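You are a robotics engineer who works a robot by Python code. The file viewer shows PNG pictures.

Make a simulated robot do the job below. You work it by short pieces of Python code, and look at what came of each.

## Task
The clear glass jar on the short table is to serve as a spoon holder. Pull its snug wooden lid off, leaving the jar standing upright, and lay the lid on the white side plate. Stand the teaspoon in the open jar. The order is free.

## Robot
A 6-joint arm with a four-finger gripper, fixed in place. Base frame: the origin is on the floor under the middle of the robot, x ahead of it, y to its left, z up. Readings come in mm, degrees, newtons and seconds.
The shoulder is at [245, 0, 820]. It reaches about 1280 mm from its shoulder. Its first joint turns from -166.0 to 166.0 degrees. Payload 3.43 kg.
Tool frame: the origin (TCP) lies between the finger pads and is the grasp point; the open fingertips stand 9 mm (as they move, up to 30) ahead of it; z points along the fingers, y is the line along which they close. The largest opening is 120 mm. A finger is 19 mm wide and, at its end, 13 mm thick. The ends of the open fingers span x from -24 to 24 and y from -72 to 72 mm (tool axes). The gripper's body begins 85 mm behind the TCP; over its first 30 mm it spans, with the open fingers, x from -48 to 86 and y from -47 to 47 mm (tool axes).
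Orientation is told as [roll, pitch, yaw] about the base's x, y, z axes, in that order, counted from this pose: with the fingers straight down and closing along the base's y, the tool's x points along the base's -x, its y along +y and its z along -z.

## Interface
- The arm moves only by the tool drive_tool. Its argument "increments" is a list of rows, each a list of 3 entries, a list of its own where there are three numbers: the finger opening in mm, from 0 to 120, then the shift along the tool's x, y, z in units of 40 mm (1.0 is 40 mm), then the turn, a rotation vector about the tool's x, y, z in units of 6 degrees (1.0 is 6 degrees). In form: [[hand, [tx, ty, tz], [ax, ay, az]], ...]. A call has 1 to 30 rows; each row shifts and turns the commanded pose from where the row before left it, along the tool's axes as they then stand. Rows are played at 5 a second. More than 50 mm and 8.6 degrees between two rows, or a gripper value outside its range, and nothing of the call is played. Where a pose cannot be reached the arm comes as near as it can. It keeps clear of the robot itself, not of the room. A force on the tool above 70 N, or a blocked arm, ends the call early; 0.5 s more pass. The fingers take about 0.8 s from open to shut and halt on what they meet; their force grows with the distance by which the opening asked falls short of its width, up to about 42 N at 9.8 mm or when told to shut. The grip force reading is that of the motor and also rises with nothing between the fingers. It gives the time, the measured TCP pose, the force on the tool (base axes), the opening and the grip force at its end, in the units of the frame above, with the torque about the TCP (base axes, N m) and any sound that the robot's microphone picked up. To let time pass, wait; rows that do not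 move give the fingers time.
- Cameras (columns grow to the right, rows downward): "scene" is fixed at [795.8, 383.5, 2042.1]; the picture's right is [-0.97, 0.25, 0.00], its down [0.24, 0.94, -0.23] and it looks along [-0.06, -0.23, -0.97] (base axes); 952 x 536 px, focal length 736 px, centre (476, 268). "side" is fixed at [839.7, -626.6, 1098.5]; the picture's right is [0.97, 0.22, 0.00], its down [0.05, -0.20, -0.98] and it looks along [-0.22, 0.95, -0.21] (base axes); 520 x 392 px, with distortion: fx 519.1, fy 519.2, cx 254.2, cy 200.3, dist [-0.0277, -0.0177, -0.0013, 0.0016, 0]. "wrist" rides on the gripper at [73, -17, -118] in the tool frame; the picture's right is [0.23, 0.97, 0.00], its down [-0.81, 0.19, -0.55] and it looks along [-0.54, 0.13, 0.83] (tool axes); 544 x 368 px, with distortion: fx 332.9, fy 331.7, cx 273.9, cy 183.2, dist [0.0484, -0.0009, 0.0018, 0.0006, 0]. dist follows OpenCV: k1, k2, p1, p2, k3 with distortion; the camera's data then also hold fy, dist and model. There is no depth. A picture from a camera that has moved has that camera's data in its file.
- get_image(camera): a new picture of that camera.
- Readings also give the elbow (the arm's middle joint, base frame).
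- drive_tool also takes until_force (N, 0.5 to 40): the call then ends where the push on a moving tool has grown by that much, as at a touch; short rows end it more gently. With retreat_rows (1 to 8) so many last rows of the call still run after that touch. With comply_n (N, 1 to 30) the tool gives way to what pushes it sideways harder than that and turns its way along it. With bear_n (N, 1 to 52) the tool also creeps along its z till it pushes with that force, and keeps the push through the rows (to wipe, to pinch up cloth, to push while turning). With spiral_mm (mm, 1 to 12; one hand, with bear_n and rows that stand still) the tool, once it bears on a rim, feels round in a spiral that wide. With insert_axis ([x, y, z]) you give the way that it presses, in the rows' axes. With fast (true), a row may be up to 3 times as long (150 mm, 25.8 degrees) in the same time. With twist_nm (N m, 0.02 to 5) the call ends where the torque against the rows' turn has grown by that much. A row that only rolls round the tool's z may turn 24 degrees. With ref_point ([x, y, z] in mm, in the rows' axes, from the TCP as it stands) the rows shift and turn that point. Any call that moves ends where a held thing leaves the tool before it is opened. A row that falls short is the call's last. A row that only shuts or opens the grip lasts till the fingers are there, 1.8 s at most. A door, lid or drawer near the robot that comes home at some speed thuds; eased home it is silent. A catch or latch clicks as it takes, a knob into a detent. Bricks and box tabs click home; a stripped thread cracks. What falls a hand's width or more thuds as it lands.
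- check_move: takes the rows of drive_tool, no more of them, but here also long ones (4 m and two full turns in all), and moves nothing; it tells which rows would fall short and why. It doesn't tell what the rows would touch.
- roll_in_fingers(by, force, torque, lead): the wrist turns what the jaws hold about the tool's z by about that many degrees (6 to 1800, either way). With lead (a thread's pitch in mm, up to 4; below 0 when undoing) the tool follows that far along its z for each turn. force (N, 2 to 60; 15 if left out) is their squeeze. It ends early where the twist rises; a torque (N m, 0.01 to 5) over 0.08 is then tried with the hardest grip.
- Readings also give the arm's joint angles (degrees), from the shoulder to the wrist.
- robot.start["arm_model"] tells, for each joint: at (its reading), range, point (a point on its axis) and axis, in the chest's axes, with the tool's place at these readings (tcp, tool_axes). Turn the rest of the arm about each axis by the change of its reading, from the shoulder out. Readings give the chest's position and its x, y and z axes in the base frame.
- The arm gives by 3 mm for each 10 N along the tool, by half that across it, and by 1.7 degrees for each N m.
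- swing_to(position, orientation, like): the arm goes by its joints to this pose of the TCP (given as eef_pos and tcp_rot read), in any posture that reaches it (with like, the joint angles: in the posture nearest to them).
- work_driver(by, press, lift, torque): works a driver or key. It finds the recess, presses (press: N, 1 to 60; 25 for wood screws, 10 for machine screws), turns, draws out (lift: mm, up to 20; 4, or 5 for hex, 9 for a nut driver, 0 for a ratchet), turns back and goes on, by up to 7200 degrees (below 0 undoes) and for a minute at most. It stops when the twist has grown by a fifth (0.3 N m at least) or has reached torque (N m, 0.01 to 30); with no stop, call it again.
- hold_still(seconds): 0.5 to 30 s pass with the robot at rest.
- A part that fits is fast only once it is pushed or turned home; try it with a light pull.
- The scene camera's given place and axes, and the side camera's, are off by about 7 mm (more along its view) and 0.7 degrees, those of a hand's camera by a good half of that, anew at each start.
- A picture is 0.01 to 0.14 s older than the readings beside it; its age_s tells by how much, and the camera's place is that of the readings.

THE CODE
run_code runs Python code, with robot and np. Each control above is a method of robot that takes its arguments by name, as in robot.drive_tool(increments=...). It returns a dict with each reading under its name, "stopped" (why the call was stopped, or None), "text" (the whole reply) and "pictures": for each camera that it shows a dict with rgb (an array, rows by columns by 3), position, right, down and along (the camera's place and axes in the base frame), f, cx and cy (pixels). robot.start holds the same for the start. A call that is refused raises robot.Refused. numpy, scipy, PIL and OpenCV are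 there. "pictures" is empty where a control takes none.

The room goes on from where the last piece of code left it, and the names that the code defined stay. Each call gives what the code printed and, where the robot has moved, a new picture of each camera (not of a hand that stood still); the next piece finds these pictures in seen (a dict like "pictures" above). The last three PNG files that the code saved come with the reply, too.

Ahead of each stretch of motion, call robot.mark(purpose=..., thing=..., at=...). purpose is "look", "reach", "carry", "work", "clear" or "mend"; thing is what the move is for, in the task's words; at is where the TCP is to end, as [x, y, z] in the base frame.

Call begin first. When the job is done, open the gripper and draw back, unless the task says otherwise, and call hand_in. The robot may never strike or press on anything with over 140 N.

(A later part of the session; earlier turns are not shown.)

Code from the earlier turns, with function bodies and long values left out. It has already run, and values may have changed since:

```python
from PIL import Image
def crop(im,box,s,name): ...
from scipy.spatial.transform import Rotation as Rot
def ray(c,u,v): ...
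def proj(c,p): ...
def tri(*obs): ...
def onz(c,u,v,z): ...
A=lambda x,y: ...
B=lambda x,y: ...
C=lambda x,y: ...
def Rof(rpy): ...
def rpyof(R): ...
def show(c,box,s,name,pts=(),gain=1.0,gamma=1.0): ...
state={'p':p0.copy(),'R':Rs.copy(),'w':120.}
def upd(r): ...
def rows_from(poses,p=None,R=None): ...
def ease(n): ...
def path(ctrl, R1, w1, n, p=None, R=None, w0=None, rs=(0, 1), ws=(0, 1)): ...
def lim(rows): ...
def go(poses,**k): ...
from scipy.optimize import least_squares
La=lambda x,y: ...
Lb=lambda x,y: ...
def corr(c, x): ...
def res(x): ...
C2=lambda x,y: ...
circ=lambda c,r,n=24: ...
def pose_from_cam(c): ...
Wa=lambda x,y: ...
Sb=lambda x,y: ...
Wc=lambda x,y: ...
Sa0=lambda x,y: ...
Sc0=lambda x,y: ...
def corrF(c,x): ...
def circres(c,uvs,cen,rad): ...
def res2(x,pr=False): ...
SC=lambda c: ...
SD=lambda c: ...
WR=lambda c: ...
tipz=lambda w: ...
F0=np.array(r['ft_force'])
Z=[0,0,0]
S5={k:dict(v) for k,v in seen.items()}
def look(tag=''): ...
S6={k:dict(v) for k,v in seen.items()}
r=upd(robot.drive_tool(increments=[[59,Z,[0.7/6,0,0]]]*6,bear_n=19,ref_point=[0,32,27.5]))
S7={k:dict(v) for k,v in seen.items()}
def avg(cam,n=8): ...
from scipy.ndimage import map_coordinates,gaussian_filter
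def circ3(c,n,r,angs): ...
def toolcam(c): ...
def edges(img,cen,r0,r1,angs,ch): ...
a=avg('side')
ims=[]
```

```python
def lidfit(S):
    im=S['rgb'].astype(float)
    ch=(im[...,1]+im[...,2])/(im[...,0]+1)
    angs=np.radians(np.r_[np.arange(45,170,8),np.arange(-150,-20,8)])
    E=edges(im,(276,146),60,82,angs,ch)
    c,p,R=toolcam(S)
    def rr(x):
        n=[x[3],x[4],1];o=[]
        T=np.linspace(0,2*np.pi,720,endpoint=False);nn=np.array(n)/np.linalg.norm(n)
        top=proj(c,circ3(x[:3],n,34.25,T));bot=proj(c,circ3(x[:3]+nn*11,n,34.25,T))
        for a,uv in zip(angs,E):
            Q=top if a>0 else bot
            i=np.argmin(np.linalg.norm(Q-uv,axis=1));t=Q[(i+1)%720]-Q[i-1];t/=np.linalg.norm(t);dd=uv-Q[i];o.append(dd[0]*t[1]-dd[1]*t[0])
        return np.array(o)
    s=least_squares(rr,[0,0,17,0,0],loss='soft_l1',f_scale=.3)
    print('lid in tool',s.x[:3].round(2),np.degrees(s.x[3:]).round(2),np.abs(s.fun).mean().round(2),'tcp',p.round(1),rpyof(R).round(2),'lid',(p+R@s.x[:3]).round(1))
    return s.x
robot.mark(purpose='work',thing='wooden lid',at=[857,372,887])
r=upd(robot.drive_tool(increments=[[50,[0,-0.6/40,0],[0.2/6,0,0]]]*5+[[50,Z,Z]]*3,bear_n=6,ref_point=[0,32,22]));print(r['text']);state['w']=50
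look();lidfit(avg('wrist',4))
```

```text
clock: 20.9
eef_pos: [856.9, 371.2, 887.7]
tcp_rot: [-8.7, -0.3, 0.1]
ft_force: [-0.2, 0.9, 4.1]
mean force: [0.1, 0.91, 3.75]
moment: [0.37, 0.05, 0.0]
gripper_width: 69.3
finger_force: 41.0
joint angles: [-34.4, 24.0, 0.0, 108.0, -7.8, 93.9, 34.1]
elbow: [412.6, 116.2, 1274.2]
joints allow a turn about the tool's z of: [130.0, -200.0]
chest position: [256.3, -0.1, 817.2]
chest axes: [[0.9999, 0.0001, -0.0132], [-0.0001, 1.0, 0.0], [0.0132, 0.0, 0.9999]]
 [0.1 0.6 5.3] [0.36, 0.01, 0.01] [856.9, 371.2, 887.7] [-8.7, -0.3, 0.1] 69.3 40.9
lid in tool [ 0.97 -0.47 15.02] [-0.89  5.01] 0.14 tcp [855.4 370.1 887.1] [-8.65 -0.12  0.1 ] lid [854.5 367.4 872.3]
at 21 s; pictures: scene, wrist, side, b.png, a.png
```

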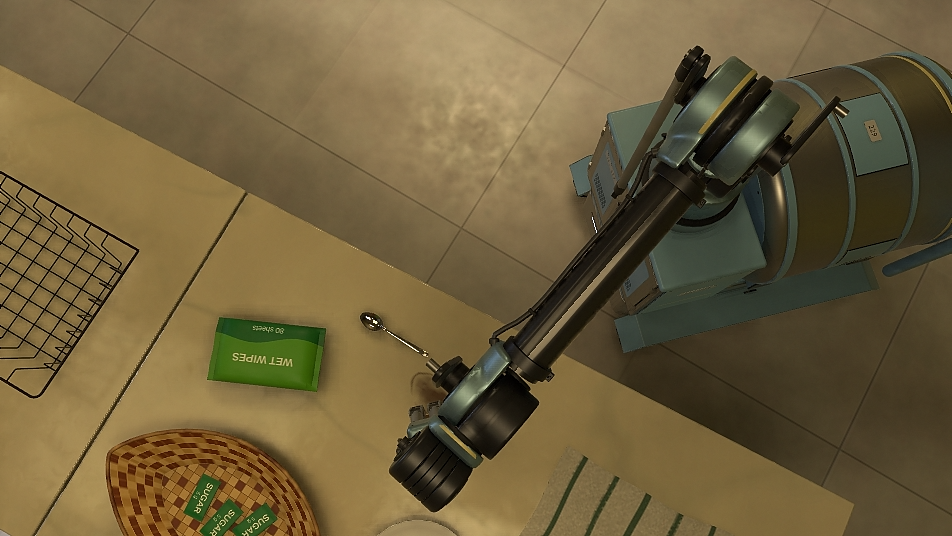

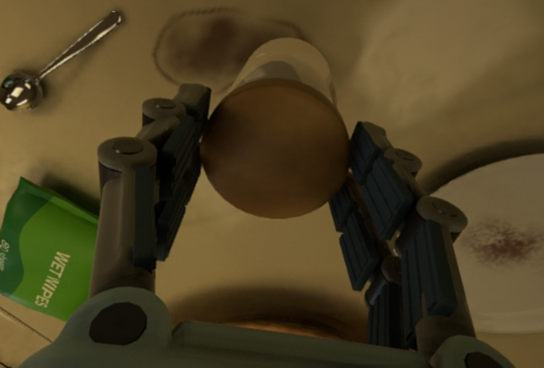

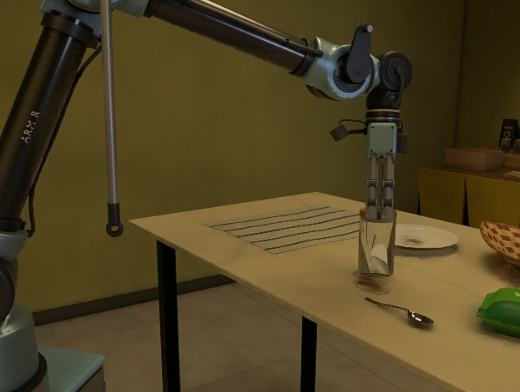

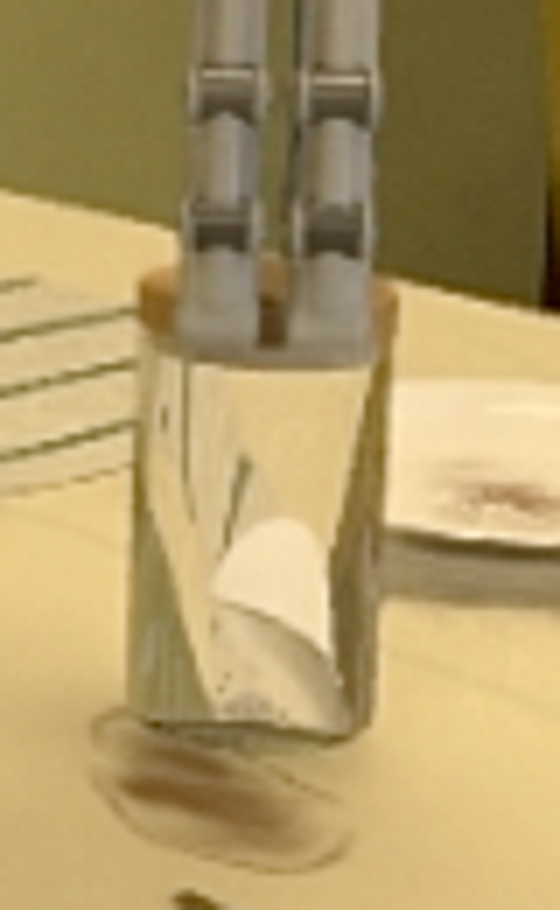

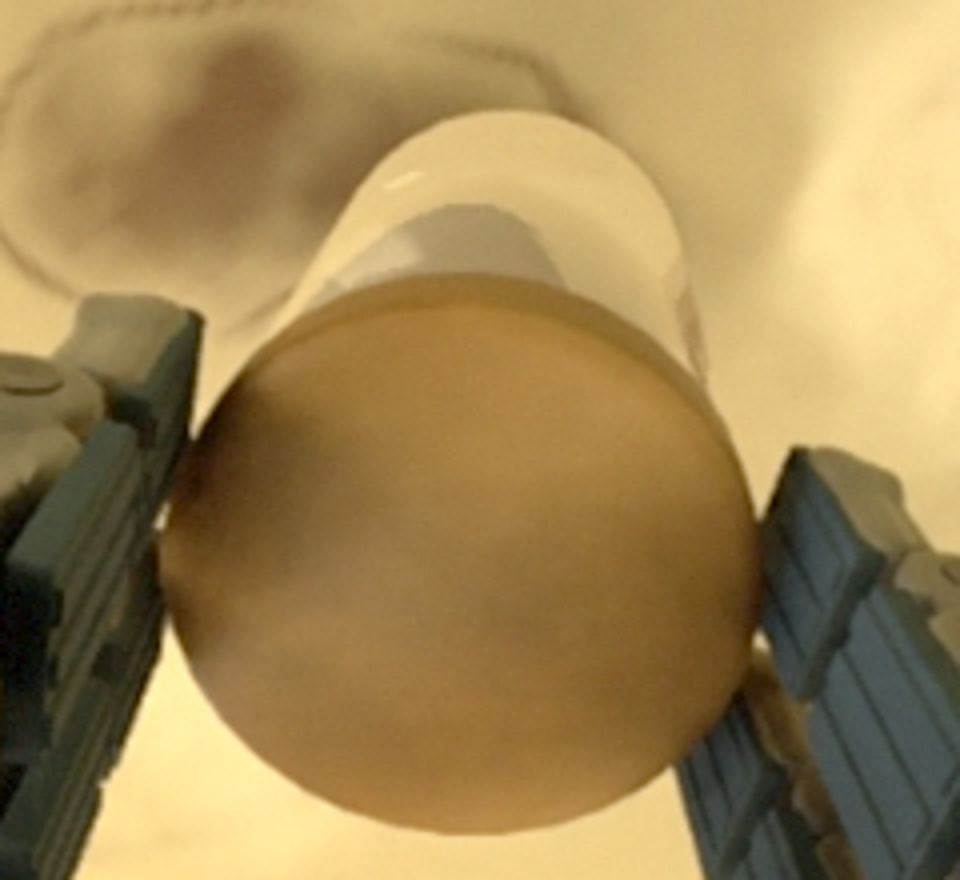

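```python
S8={k:dict(v) for k,v in seen.items()}
pc,Rc=state['p'].copy(),state['R'].copy()
lidT=np.array([0.97,-0.47,15.02])
R_new=Rot.from_euler('x',3.85,degrees=True).as_matrix()@Rc
p_new=pc+Rc@lidT+np.array([0.5,1.5,3.2])-R_new@lidT
robot.mark(purpose='work',thing='wooden lid',at=[float(v) for v in p_new.round()])
ps=path([pc+[0,0,3],p_new],R_new,50,5,rs=(0.25,1))
r=go(ps)
a0=avg('wrist',4);b0=avg('side',6)
r=robot.hold_still(seconds=15);print(np.array(r['ft_force'])-F0,r['moment'],r['eef_pos'],r['tcp_rot'],r['text'][-200:])
a1=avg('wrist',4);b1=avg('side',6);lidfit(a0);lidfit(a1)
def pair(cs,box,s,name,g=1.6):
    Image.fromarray(np.hstack([np.array(Image.fromarray((255*np.clip(c['rgb']/255*g,0,1)**.7).astype(np.uint8)).crop(box).resize(((box[2]-box[0])*s,(box[3]-box[1])*s),Image.BICUBIC)) for c in cs])).save(name)
pair([S5['side'],b0,b1],(350,195,410,295),7,'a.png')
pair([a0,a1],(210,20,350,120),5,'b.png',2)
```

```text
clock: 22.7
eef_pos: [858.0, 371.9, 888.9]
tcp_rot: [-5.3, -0.5, 0.1]
ft_force: [0.0, -0.2, -2.3]
moment: [0.03, -0.02, 0.02]
gripper_width: 69.3
finger_force: 40.8
joint angles: [-33.5, 22.9, 0.0, 108.0, -5.1, 91.9, 33.4]
elbow: [407.0, 108.1, 1278.9]
joints allow a turn about the tool's z of: [140.0, -200.0]
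chest position: [256.3, -0.1, 817.1]
chest axes: [[0.9999, 0.0, -0.0134], [0.0, 1.0, 0.0], [0.0134, 0.0, 0.9999]]
[ 0.8  0.  -1.6] [0.0, 0.0, 0.01] [858.2, 371.9, 888.8] [-5.3, -0.5, 0.1] gles: [-33.5, 22.9, 0.0, 108.0, -5.1, 91.9, 33.4]
elbow: [407.0, 108.1, 1278.9]
chest position: [256.4, -0.1, 817.1]
chest axes: [[0.9999, 0.0, -0.0135], [0.0, 1.0, -0.0001], [0.0135, 0.0001, 0.9999]]
lid in tool [ 0.97 -0.5  14.95] [-0.77  5.04] 0.19 tcp [857.1 371.6 888. ] [-5.26 -0.37  0.16] lid [856.2 369.8 873.1]
lid in tool [ 0.98 -0.49 14.98] [-0.88  5.  ] 0.18 tcp [857.1 371.6 888. ] [-5.29 -0.35  0.15] lid [856.2 369.7 873.2]
at 38 s; pictures: scene, wrist, side, a.png, b.png
```

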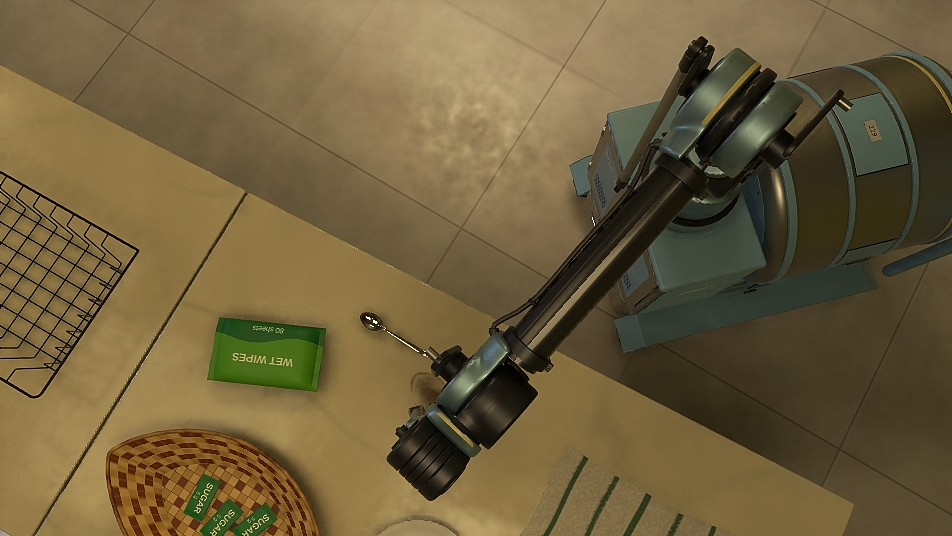

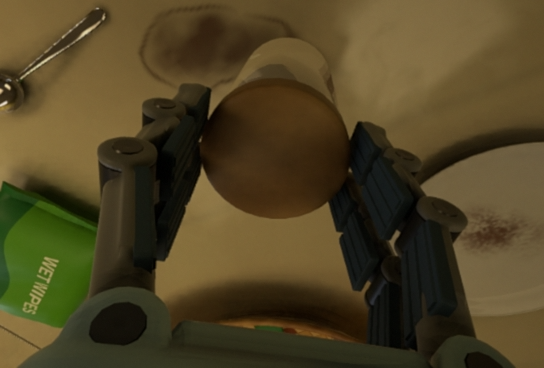

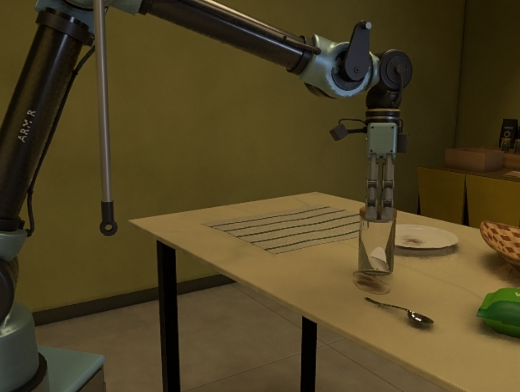

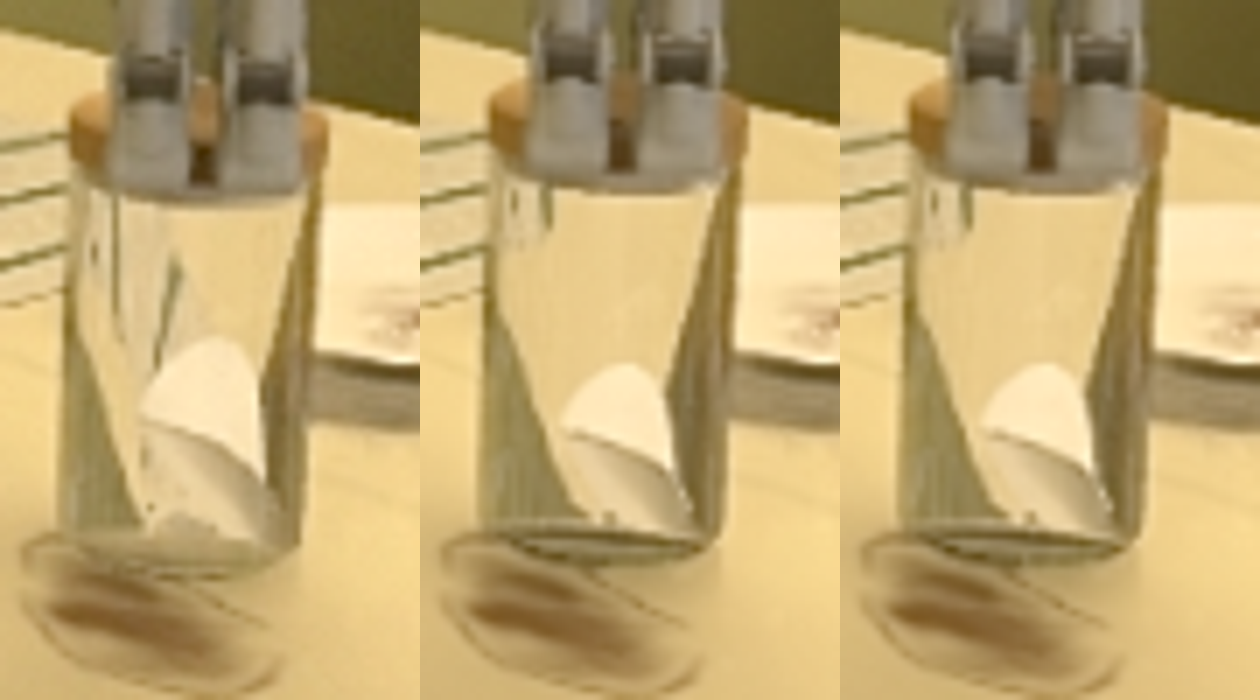

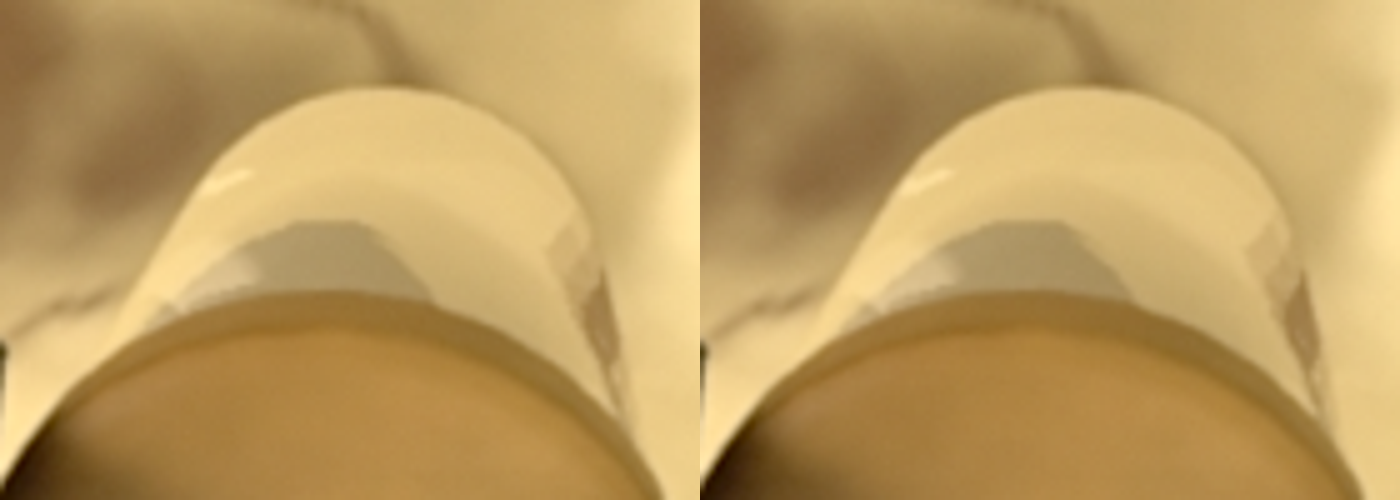

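```python
pc,Rc=pose_from_cam(a1);pc=(pc+state['p'])/2
print(pc,state['p'])
state['p']=pc.copy();state['R']=Rc.copy()
lidc=pc+Rc@lidT;print(lidc)
Rl=Rof([0,0,0.1])
pd=pc+[0,0,-2.4]
pl=np.array([lidc[0]+0.5,lidc[1],lidc[2]-2.0+19.2])
robot.mark(purpose='mend',thing='wooden lid',at=[float(v) for v in pl.round()])
ps=[(pc+[0,0,-1.2],Rc,50),(pd,Rc,50),(pd,Rc,78),(pd,Rc,78)]+path([pl],Rl,78,4,p=pd,R=Rc,w0=78)
r=go(ps)
lidfit(avg('wrist',4));look()
```

```text
[857.52534049 371.72983836 888.4648909 ] [858.  371.9 888.9]
[856.65185507 369.87391567 873.54662109]
clock: 39.9
eef_pos: [858.9, 368.8, 890.5]
tcp_rot: [-0.2, 0.1, 0.1]
ft_force: [-0.1, 0.4, 0.2]
moment: [0.04, 0.01, 0.03]
gripper_width: 78.0
finger_force: 0.0
joint angles: [-31.7, 21.7, 0.0, 108.1, -0.5, 89.6, 31.7]
elbow: [402.3, 95.5, 1282.8]
joints allow a turn about the tool's z of: [140.0, -200.0]
chest position: [256.3, -0.1, 817.1]
chest axes: [[0.9999, 0.0, -0.0134], [0.0, 1.0, 0.0], [0.0134, 0.0, 0.9999]]
lid in tool [ 0.48 -0.63 19.83] [-0.9  -0.17] 0.14 tcp [857.1 369.6 891.4] [-0.25  0.34  0.2 ] lid [856.5 368.9 871.5]
 [ 0.6 -0.2  1.5] [0.01, -0.01, 0.0] [858.8, 368.8, 890.5] [-0.2, 0.1, 0.1] 78.0 0.0
at 41 s; pictures: scene, wrist, side, b.png, a.png
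```

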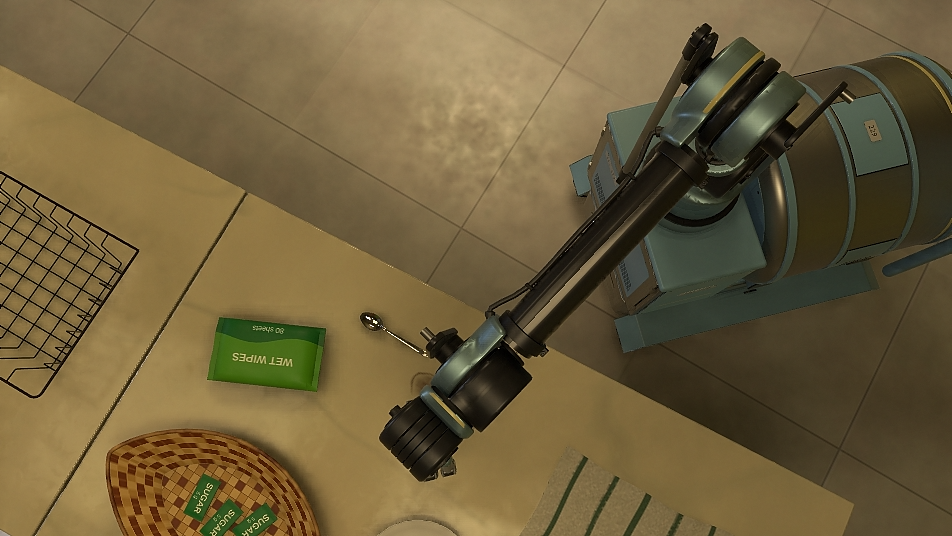

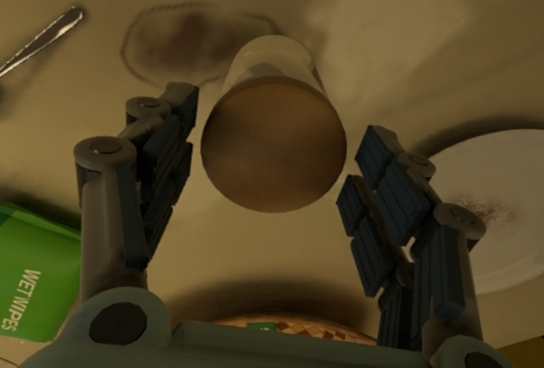

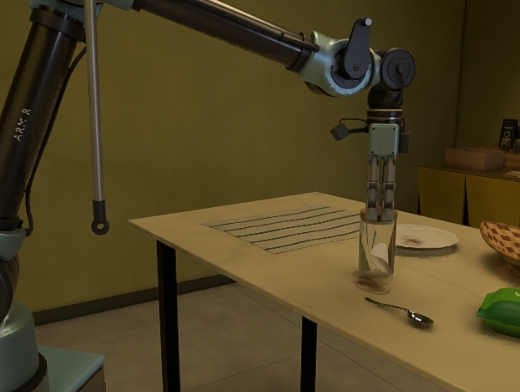

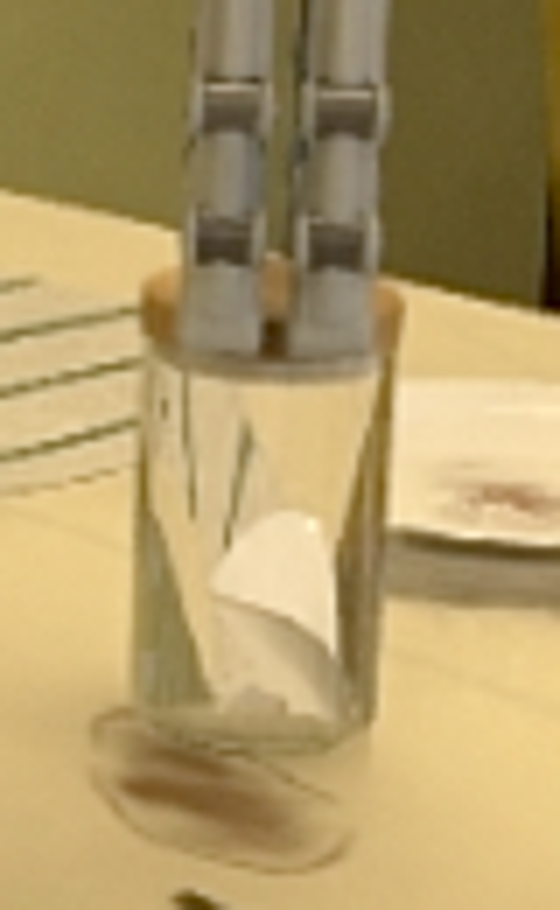

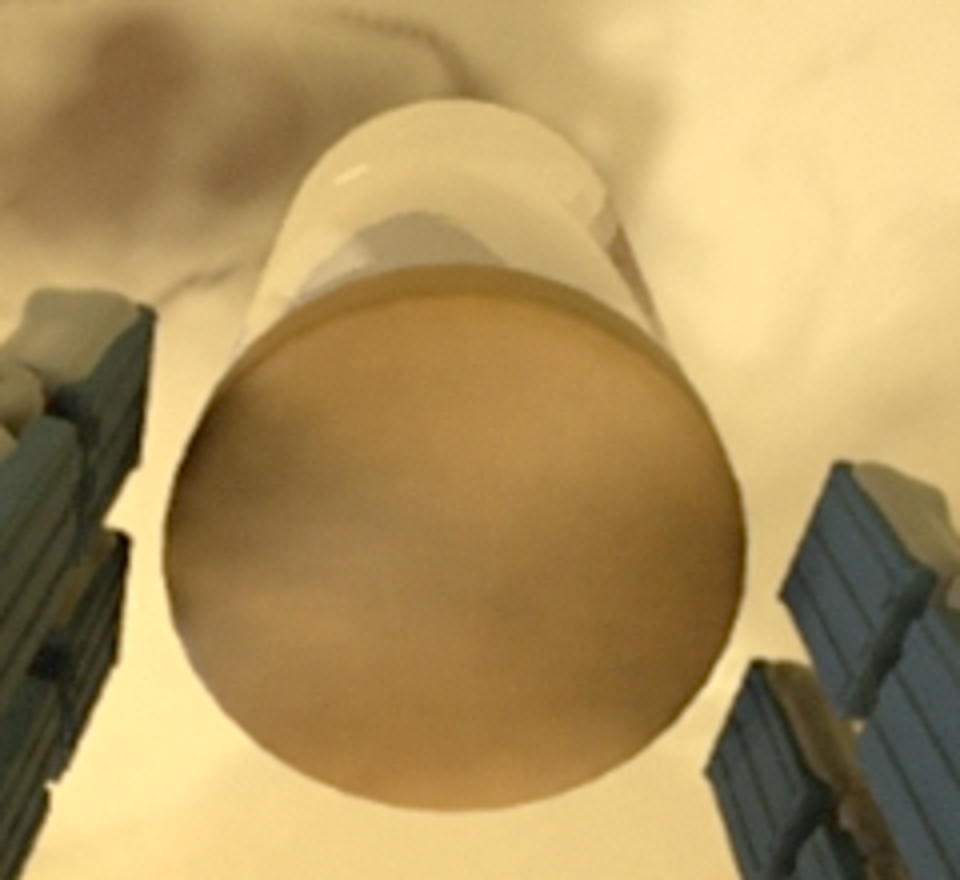

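```python
F0=np.array([-0.3,0.3,0.0])
robot.mark(purpose='work',thing='wooden lid',at=[857,369,890])
r=upd(robot.drive_tool(increments=[[70,[0,-0.4/40,0],Z],[50,Z,Z],[50,Z,Z]]));state['w']=50;print(r['text'])
r=upd(robot.drive_tool(increments=[[50,Z,Z]]*7,bear_n=22));print(r['text'])
look();lidfit(avg('wrist',4))
up=state['R'].T@np.array([0,0,1.])
print(robot.check_move(increments=[[50,list(map(float,up*148/40)),Z]])['text'])
```

```text
clock: 41.7
eef_pos: [858.7, 369.3, 891.7]
tcp_rot: [-0.2, 0.2, 0.1]
ft_force: [-0.5, 1.2, 1.4]
mean force: [-0.25, 0.57, 1.06]
moment: [0.0, -0.03, 0.05]
gripper_width: 69.2
finger_force: 41.9
joint angles: [-31.7, 21.7, 0.0, 108.0, -0.5, 89.6, 31.6]
elbow: [402.3, 95.5, 1282.8]
joints allow a turn about the tool's z of: [140.0, -200.0]
chest position: [256.3, -0.1, 817.1]
chest axes: [[0.9999, 0.0, -0.0133], [0.0, 1.0, -0.0001], [0.0133, 0.0001, 0.9999]]
clock: 43.3
eef_pos: [858.6, 369.3, 891.6]
tcp_rot: [-0.2, 0.2, 0.1]
ft_force: [1.9, 1.4, 22.7]
mean force: [1.3, 0.66, 19.68]
moment: [-0.01, -0.03, 0.0]
gripper_width: 69.2
finger_force: 42.1
joint angles: [-31.7, 21.8, 0.0, 108.1, -0.5, 89.6, 31.6]
elbow: [402.3, 95.5, 1282.8]
joints allow a turn about the tool's z of: [140.0, -200.0]
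chest position: [255.2, -0.3, 817.0]
chest axes: [[0.9999, 0.0, -0.0127], [0.0, 1.0, 0.0002], [0.0127, -0.0002, 0.9999]]
 [ 2.1  0.1 22.3] [0.02, -0.04, -0.02] [858.6, 369.3, 891.6] [-0.2, 0.2, 0.1] 69.2 42.2
lid in tool [1.600e-01 2.000e-02 2.079e+01] [-1.28  0.03] 0.16 tcp [857.5 368.3 890.5] [-0.29  0.32  0.05] lid [857.2 368.2 869.7]
every row is in reach
at 44 s; pictures: scene, wrist, side, b.png, a.png
```

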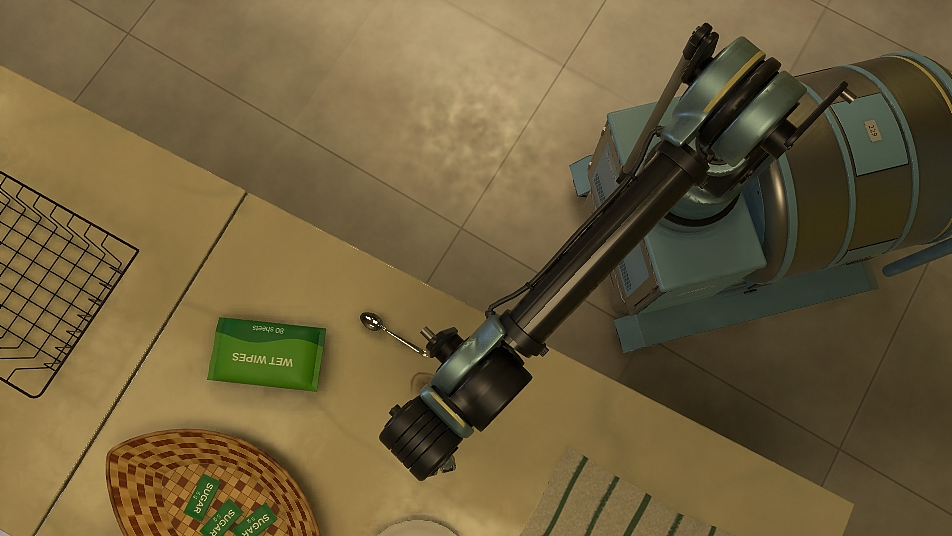

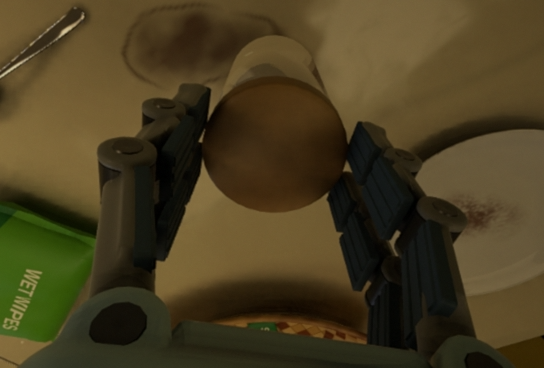

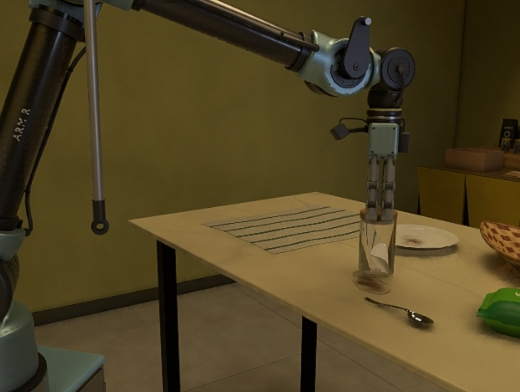

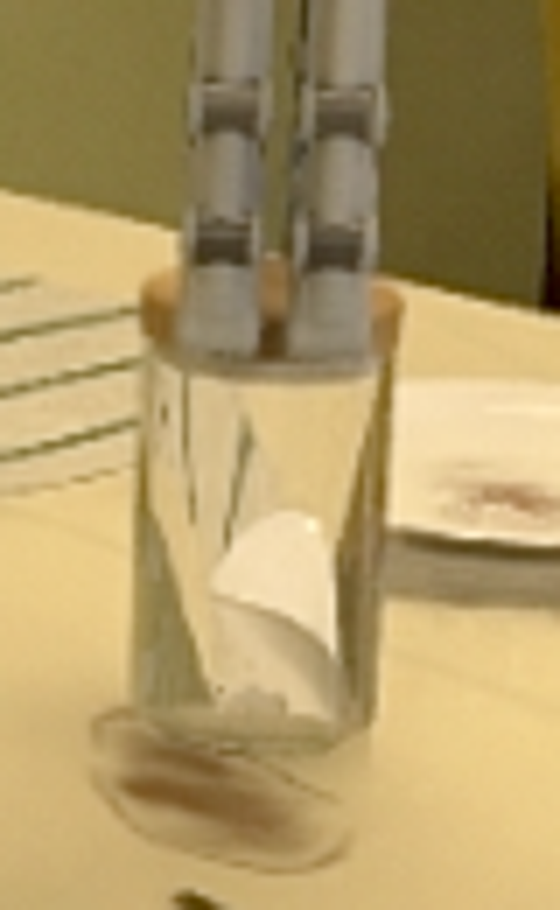

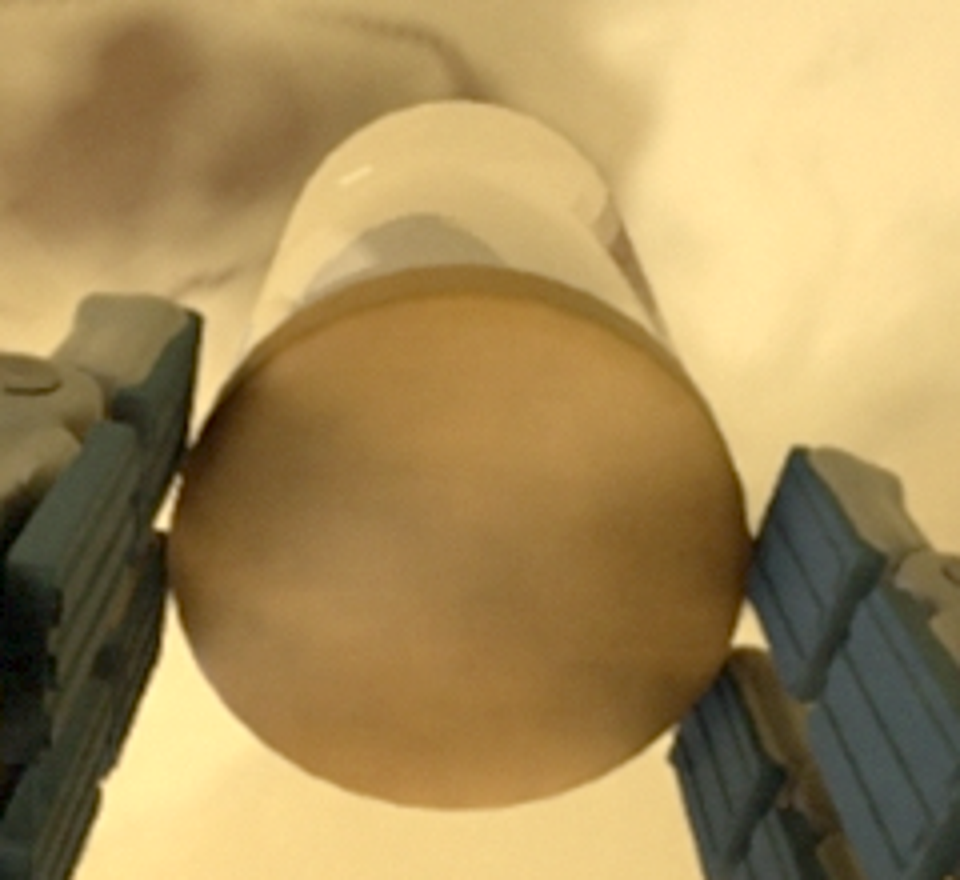

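```python
robot.mark(purpose='work',thing='wooden lid',at=[857,369,1032])
r=upd(robot.drive_tool(increments=[[50,list(map(float,up*148/40)),Z],[50,Z,Z]],fast=True));print(r['text'])
r=robot.hold_still(seconds=0.8);upd(r);print(r['text'])
```

```text
clock: 44.8
eef_pos: [855.8, 370.2, 1030.7]
tcp_rot: [0.0, 0.0, 0.0]
ft_force: [0.5, 0.0, -3.3]
moment: [-0.02, -0.02, 0.04]
gripper_width: 69.2
finger_force: 41.9
joint angles: [-31.9, 18.4, 0.0, 91.1, -0.4, 89.3, 31.9]
elbow: [379.4, 80.9, 1292.6]
joints allow a turn about the tool's z of: [140.0, -200.0]
chest position: [255.7, -0.1, 816.8]
chest axes: [[0.9999, 0.0, -0.0135], [0.0, 1.0, -0.0001], [0.0135, 0.0001, 0.9999]]
clock: 45.6
eef_pos: [855.8, 370.3, 1031.0]
tcp_rot: [0.0, 0.0, 0.1]
ft_force: [0.3, 0.3, -3.1]
mean force: [0.1, 0.0, -2.63]
moment: [-0.01, -0.01, -0.02]
gripper_width: 69.2
finger_force: 41.5
joint angles: [-31.9, 18.4, 0.0, 91.0, -0.4, 89.3, 31.9]
elbow: [377.8, 80.9, 1295.2]
chest position: [255.7, -0.1, 816.8]
chest axes: [[0.9999, 0.0, -0.0135], [0.0, 1.0, -0.0001], [0.0135, 0.0001, 0.9999]]
at 46 s; pictures: scene, wrist, side
```

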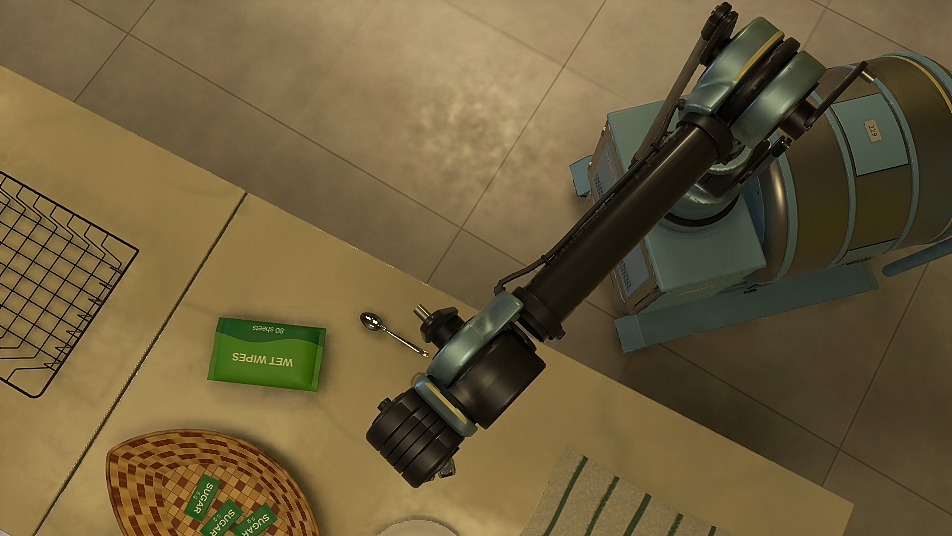

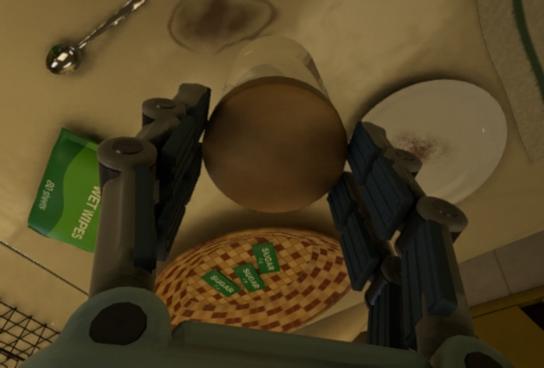

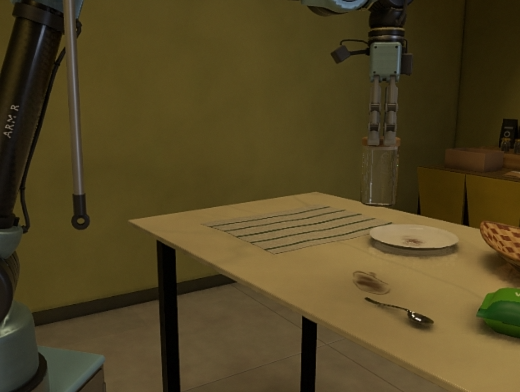

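```python
a2=avg('wrist',8);b2=avg('side',12);lidfit(a2)
pair([seen['wrist'],a2],(210,20,350,120),5,'b.png',2)
show(b2,(345,115,415,215),10,'a.png',[],2.5,.7)
```

```text
lid in tool [ 0.34 -0.48 19.83] [-1.55  3.71] 1.34 tcp [ 854.7  369.4 1031.3] [0.04 0.12 0.09] lid [ 854.3  368.9 1011.5]
at 46 s; pictures: b.png, a.png
```

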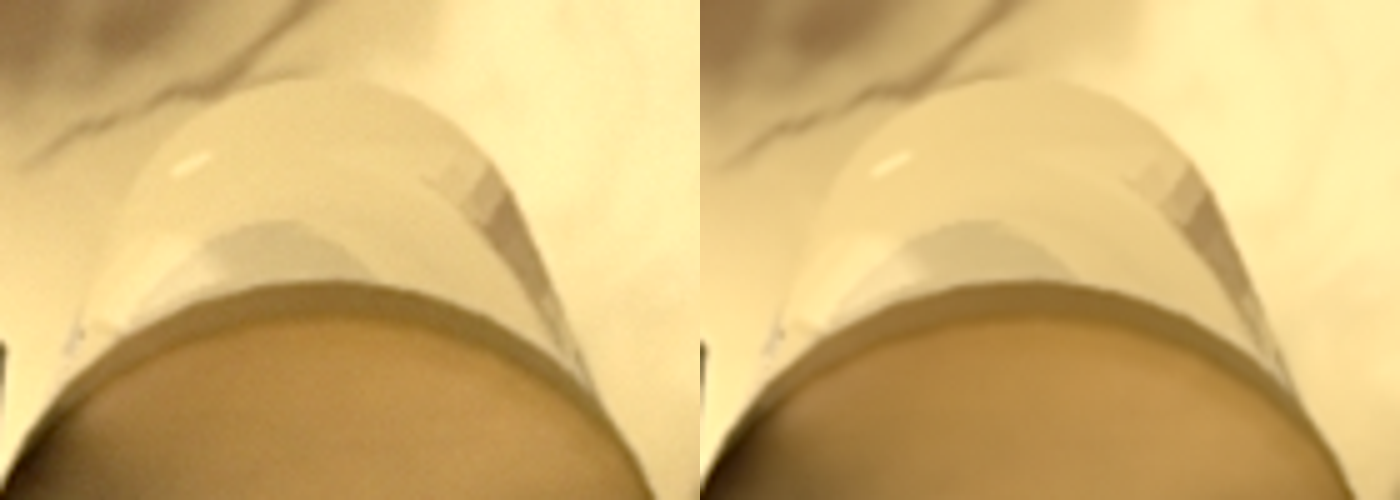

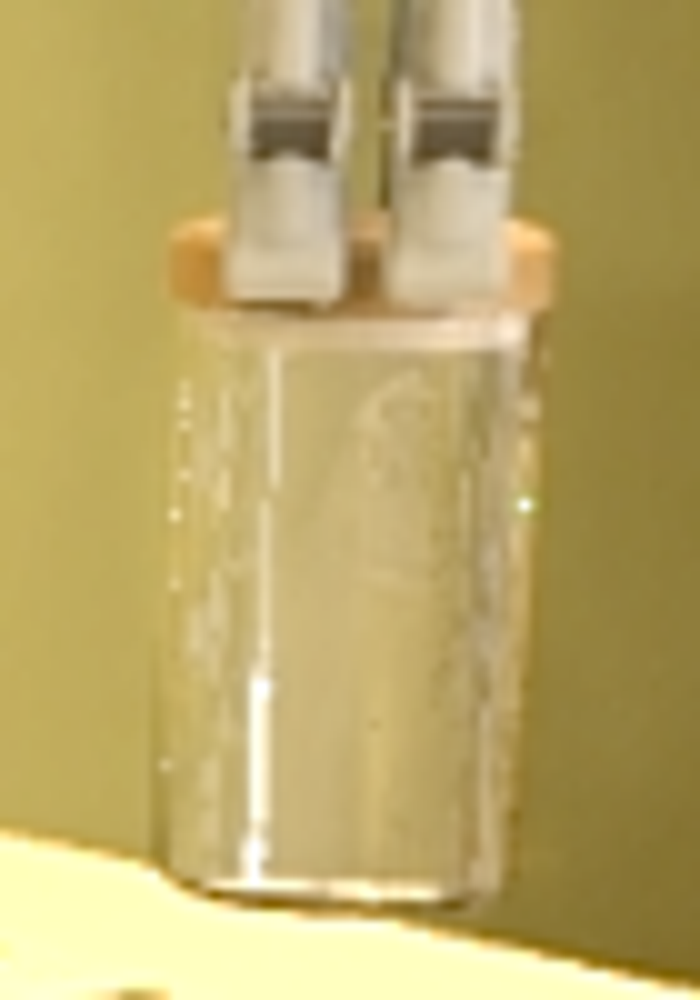

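```python
S9w=a2
pc=state['p'].copy();Rc=state['R'].copy()
tgt=np.array([857.8,369.3,891.6+3])
robot.mark(purpose='mend',thing='glass jar',at=[857,369,891])
r=go(path([tgt],Rc,50,9))
r=upd(robot.drive_tool(increments=[[50,[0,0,1.5/40],Z]]*3+[[50,Z,Z]]*3,bear_n=26));print(r['text'])
robot.mark(purpose='work',thing='wooden lid',at=[857,369,891])
r=upd(robot.drive_tool(increments=[[50,Z,[0,0,3/6]]]*6,bear_n=26));print(r['text'])
look();lidfit(avg('wrist',4))
```

```text
clock: 47.7
eef_pos: [861.4, 367.9, 896.4]
tcp_rot: [0.0, 0.0, 0.1]
ft_force: [0.4, -0.5, -3.2]
moment: [0.03, -0.05, -0.04]
gripper_width: 69.2
finger_force: 41.8
joint angles: [-31.5, 21.5, 0.0, 107.6, -0.4, 89.3, 31.4]
elbow: [401.8, 95.3, 1282.6]
joints allow a turn about the tool's z of: [140.0, -200.0]
chest position: [255.7, -0.1, 816.8]
chest axes: [[0.9999, 0.0, -0.0135], [0.0, 1.0, -0.0001], [0.0135, 0.0001, 0.9999]]
clock: 49.1
eef_pos: [860.9, 368.1, 890.6]
tcp_rot: [0.1, -0.1, 0.1]
ft_force: [5.9, 3.1, 20.8]
mean force: [4.15, 3.86, 24.13]
moment: [0.01, -0.14, 0.01]
gripper_width: 69.2
finger_force: 42.0
joint angles: [-31.5, 21.7, 0.0, 108.1, -0.5, 89.2, 31.4]
elbow: [401.9, 94.3, 1280.6]
joints allow a turn about the tool's z of: [140.0, -200.0]
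chest position: [255.3, -0.2, 817.0]
chest axes: [[0.9999, 0.0, -0.0128], [0.0, 1.0, 0.0001], [0.0128, -0.0001, 0.9999]]
clock: 50.8
eef_pos: [860.7, 366.1, 891.5]
tcp_rot: [0.0, -0.2, -17.6]
ft_force: [2.2, 0.6, 21.6]
moment: [-0.06, -0.01, 0.17]
gripper_width: 69.2
finger_force: 42.0
joint angles: [-31.6, 21.7, 0.0, 108.2, -0.6, 89.3, 49.1]
elbow: [401.9, 94.3, 1280.6]
joints allow a turn about the tool's z of: [120.0, -220.0]
chest position: [255.1, -0.3, 817.0]
chest axes: [[0.9999, 0.0, -0.0127], [0.0, 1.0, 0.0002], [0.0127, -0.0002, 0.9999]]
 [ 1.8 -1.  21.9] [-0.02, -0.03, 0.05] [860.8, 366.1, 891.5] [-0.1, -0.2, -17.9] 69.2 42.3
lid in tool [ 0.14  0.   20.38] [-0.38 -0.14] 0.33 tcp [858.3 366.9 891.2] [ -0.07  -0.04 -17.88] lid [858.2 366.9 870.8]
at 51 s; pictures: scene, wrist, side, b.png, a.png
```

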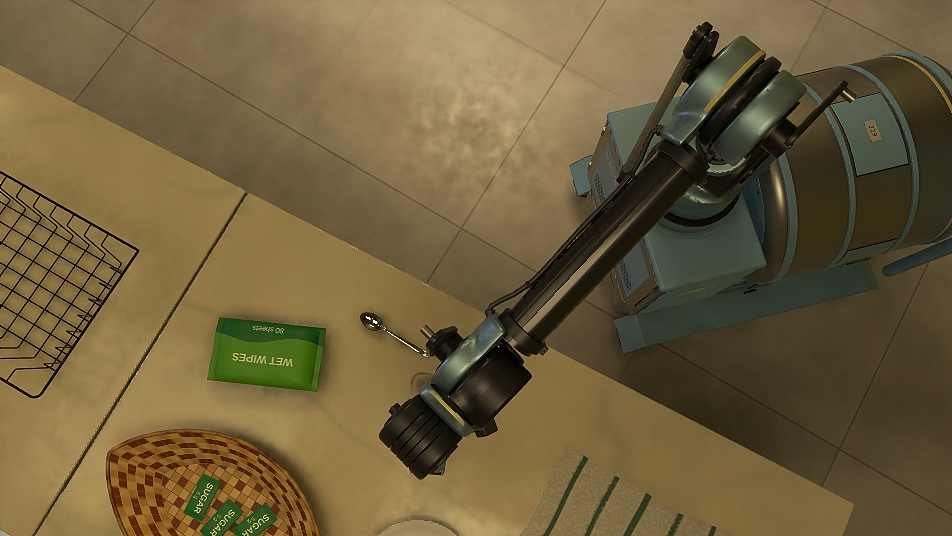

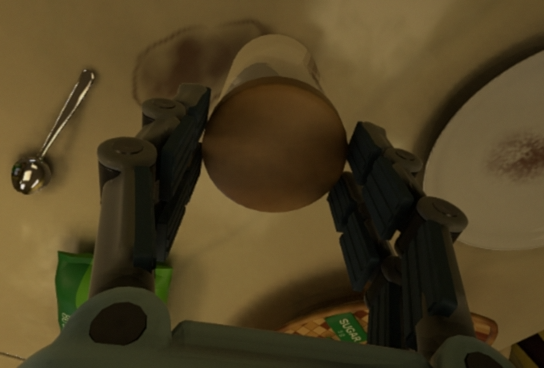

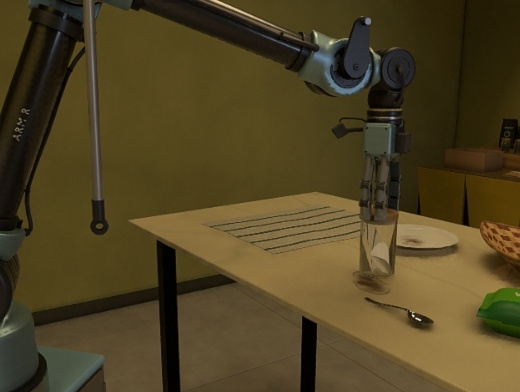

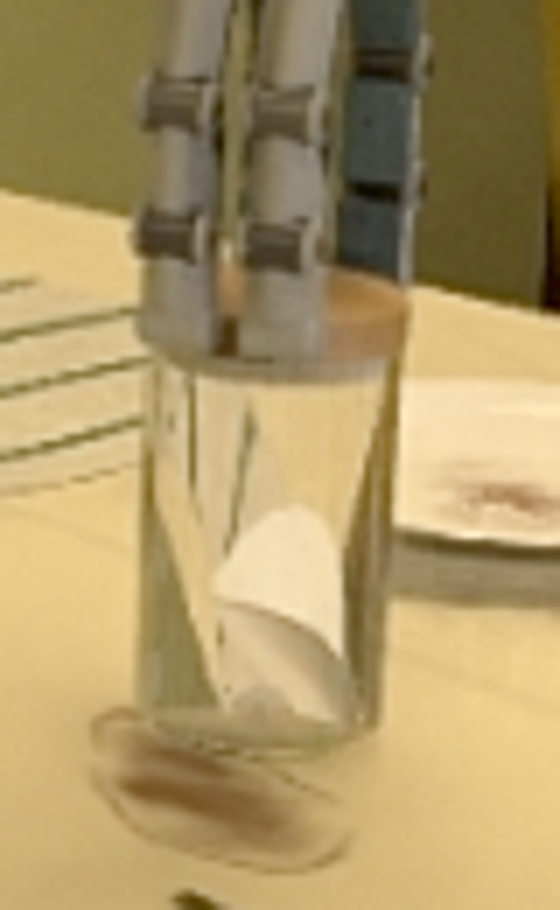

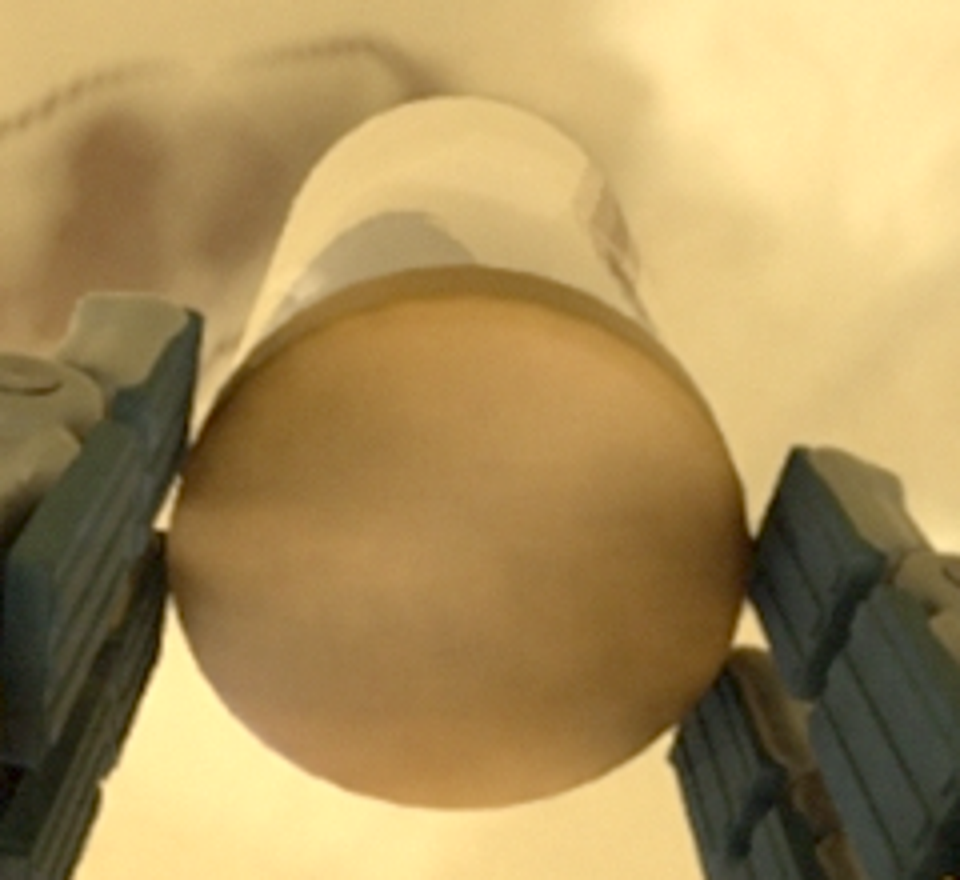

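```python
ms=[robot.hold_still(seconds=0.5) for i in range(3)];print([m['moment'] for m in ms],[m['ft_force'] for m in ms])
robot.mark(purpose='work',thing='wooden lid',at=[858,367,896])
r=upd(robot.drive_tool(increments=[[50,[0,0,-1.5/40],[0,0,1.4/6]]]*8));print(r['text'])
look();lidfit(avg('wrist',4))
```

```text
[[-0.05, -0.04, 0.08], [-0.03, -0.07, 0.02], [-0.04, -0.03, 0.06]] [[1.1, 0.9, 21.2], [0.5, 1.0, 22.1], [1.4, 0.4, 22.3]]
clock: 54.7
eef_pos: [862.1, 368.7, 892.7]
tcp_rot: [-0.2, 0.1, -29.1]
ft_force: [-0.5, 0.6, -2.6]
moment: [0.0, 0.01, -0.01]
gripper_width: 69.2
finger_force: 42.3
joint angles: [-31.5, 21.8, 0.0, 107.7, -0.5, 89.5, 60.5]
elbow: [401.4, 98.2, 1284.4]
joints allow a turn about the tool's z of: [110.0, -230.0]
chest position: [255.7, -0.1, 816.8]
chest axes: [[0.9999, 0.0, -0.0134], [0.0, 1.0, -0.0001], [0.0134, 0.0001, 0.9999]]
 [ 0.2  0.  -2.5] [0.0, 0.0, -0.02] [862.0, 368.7, 892.7] [-0.2, 0.0, -29.1] 69.2 41.3
lid in tool [1.600e-01 2.000e-02 2.027e+01] [-0.23 -0.02] 0.28 tcp [858.7 367.9 893.2] [ -0.14   0.07 -28.86] lid [858.6 368.  873. ]
at 55 s; pictures: scene, wrist, side, b.png, a.png
```

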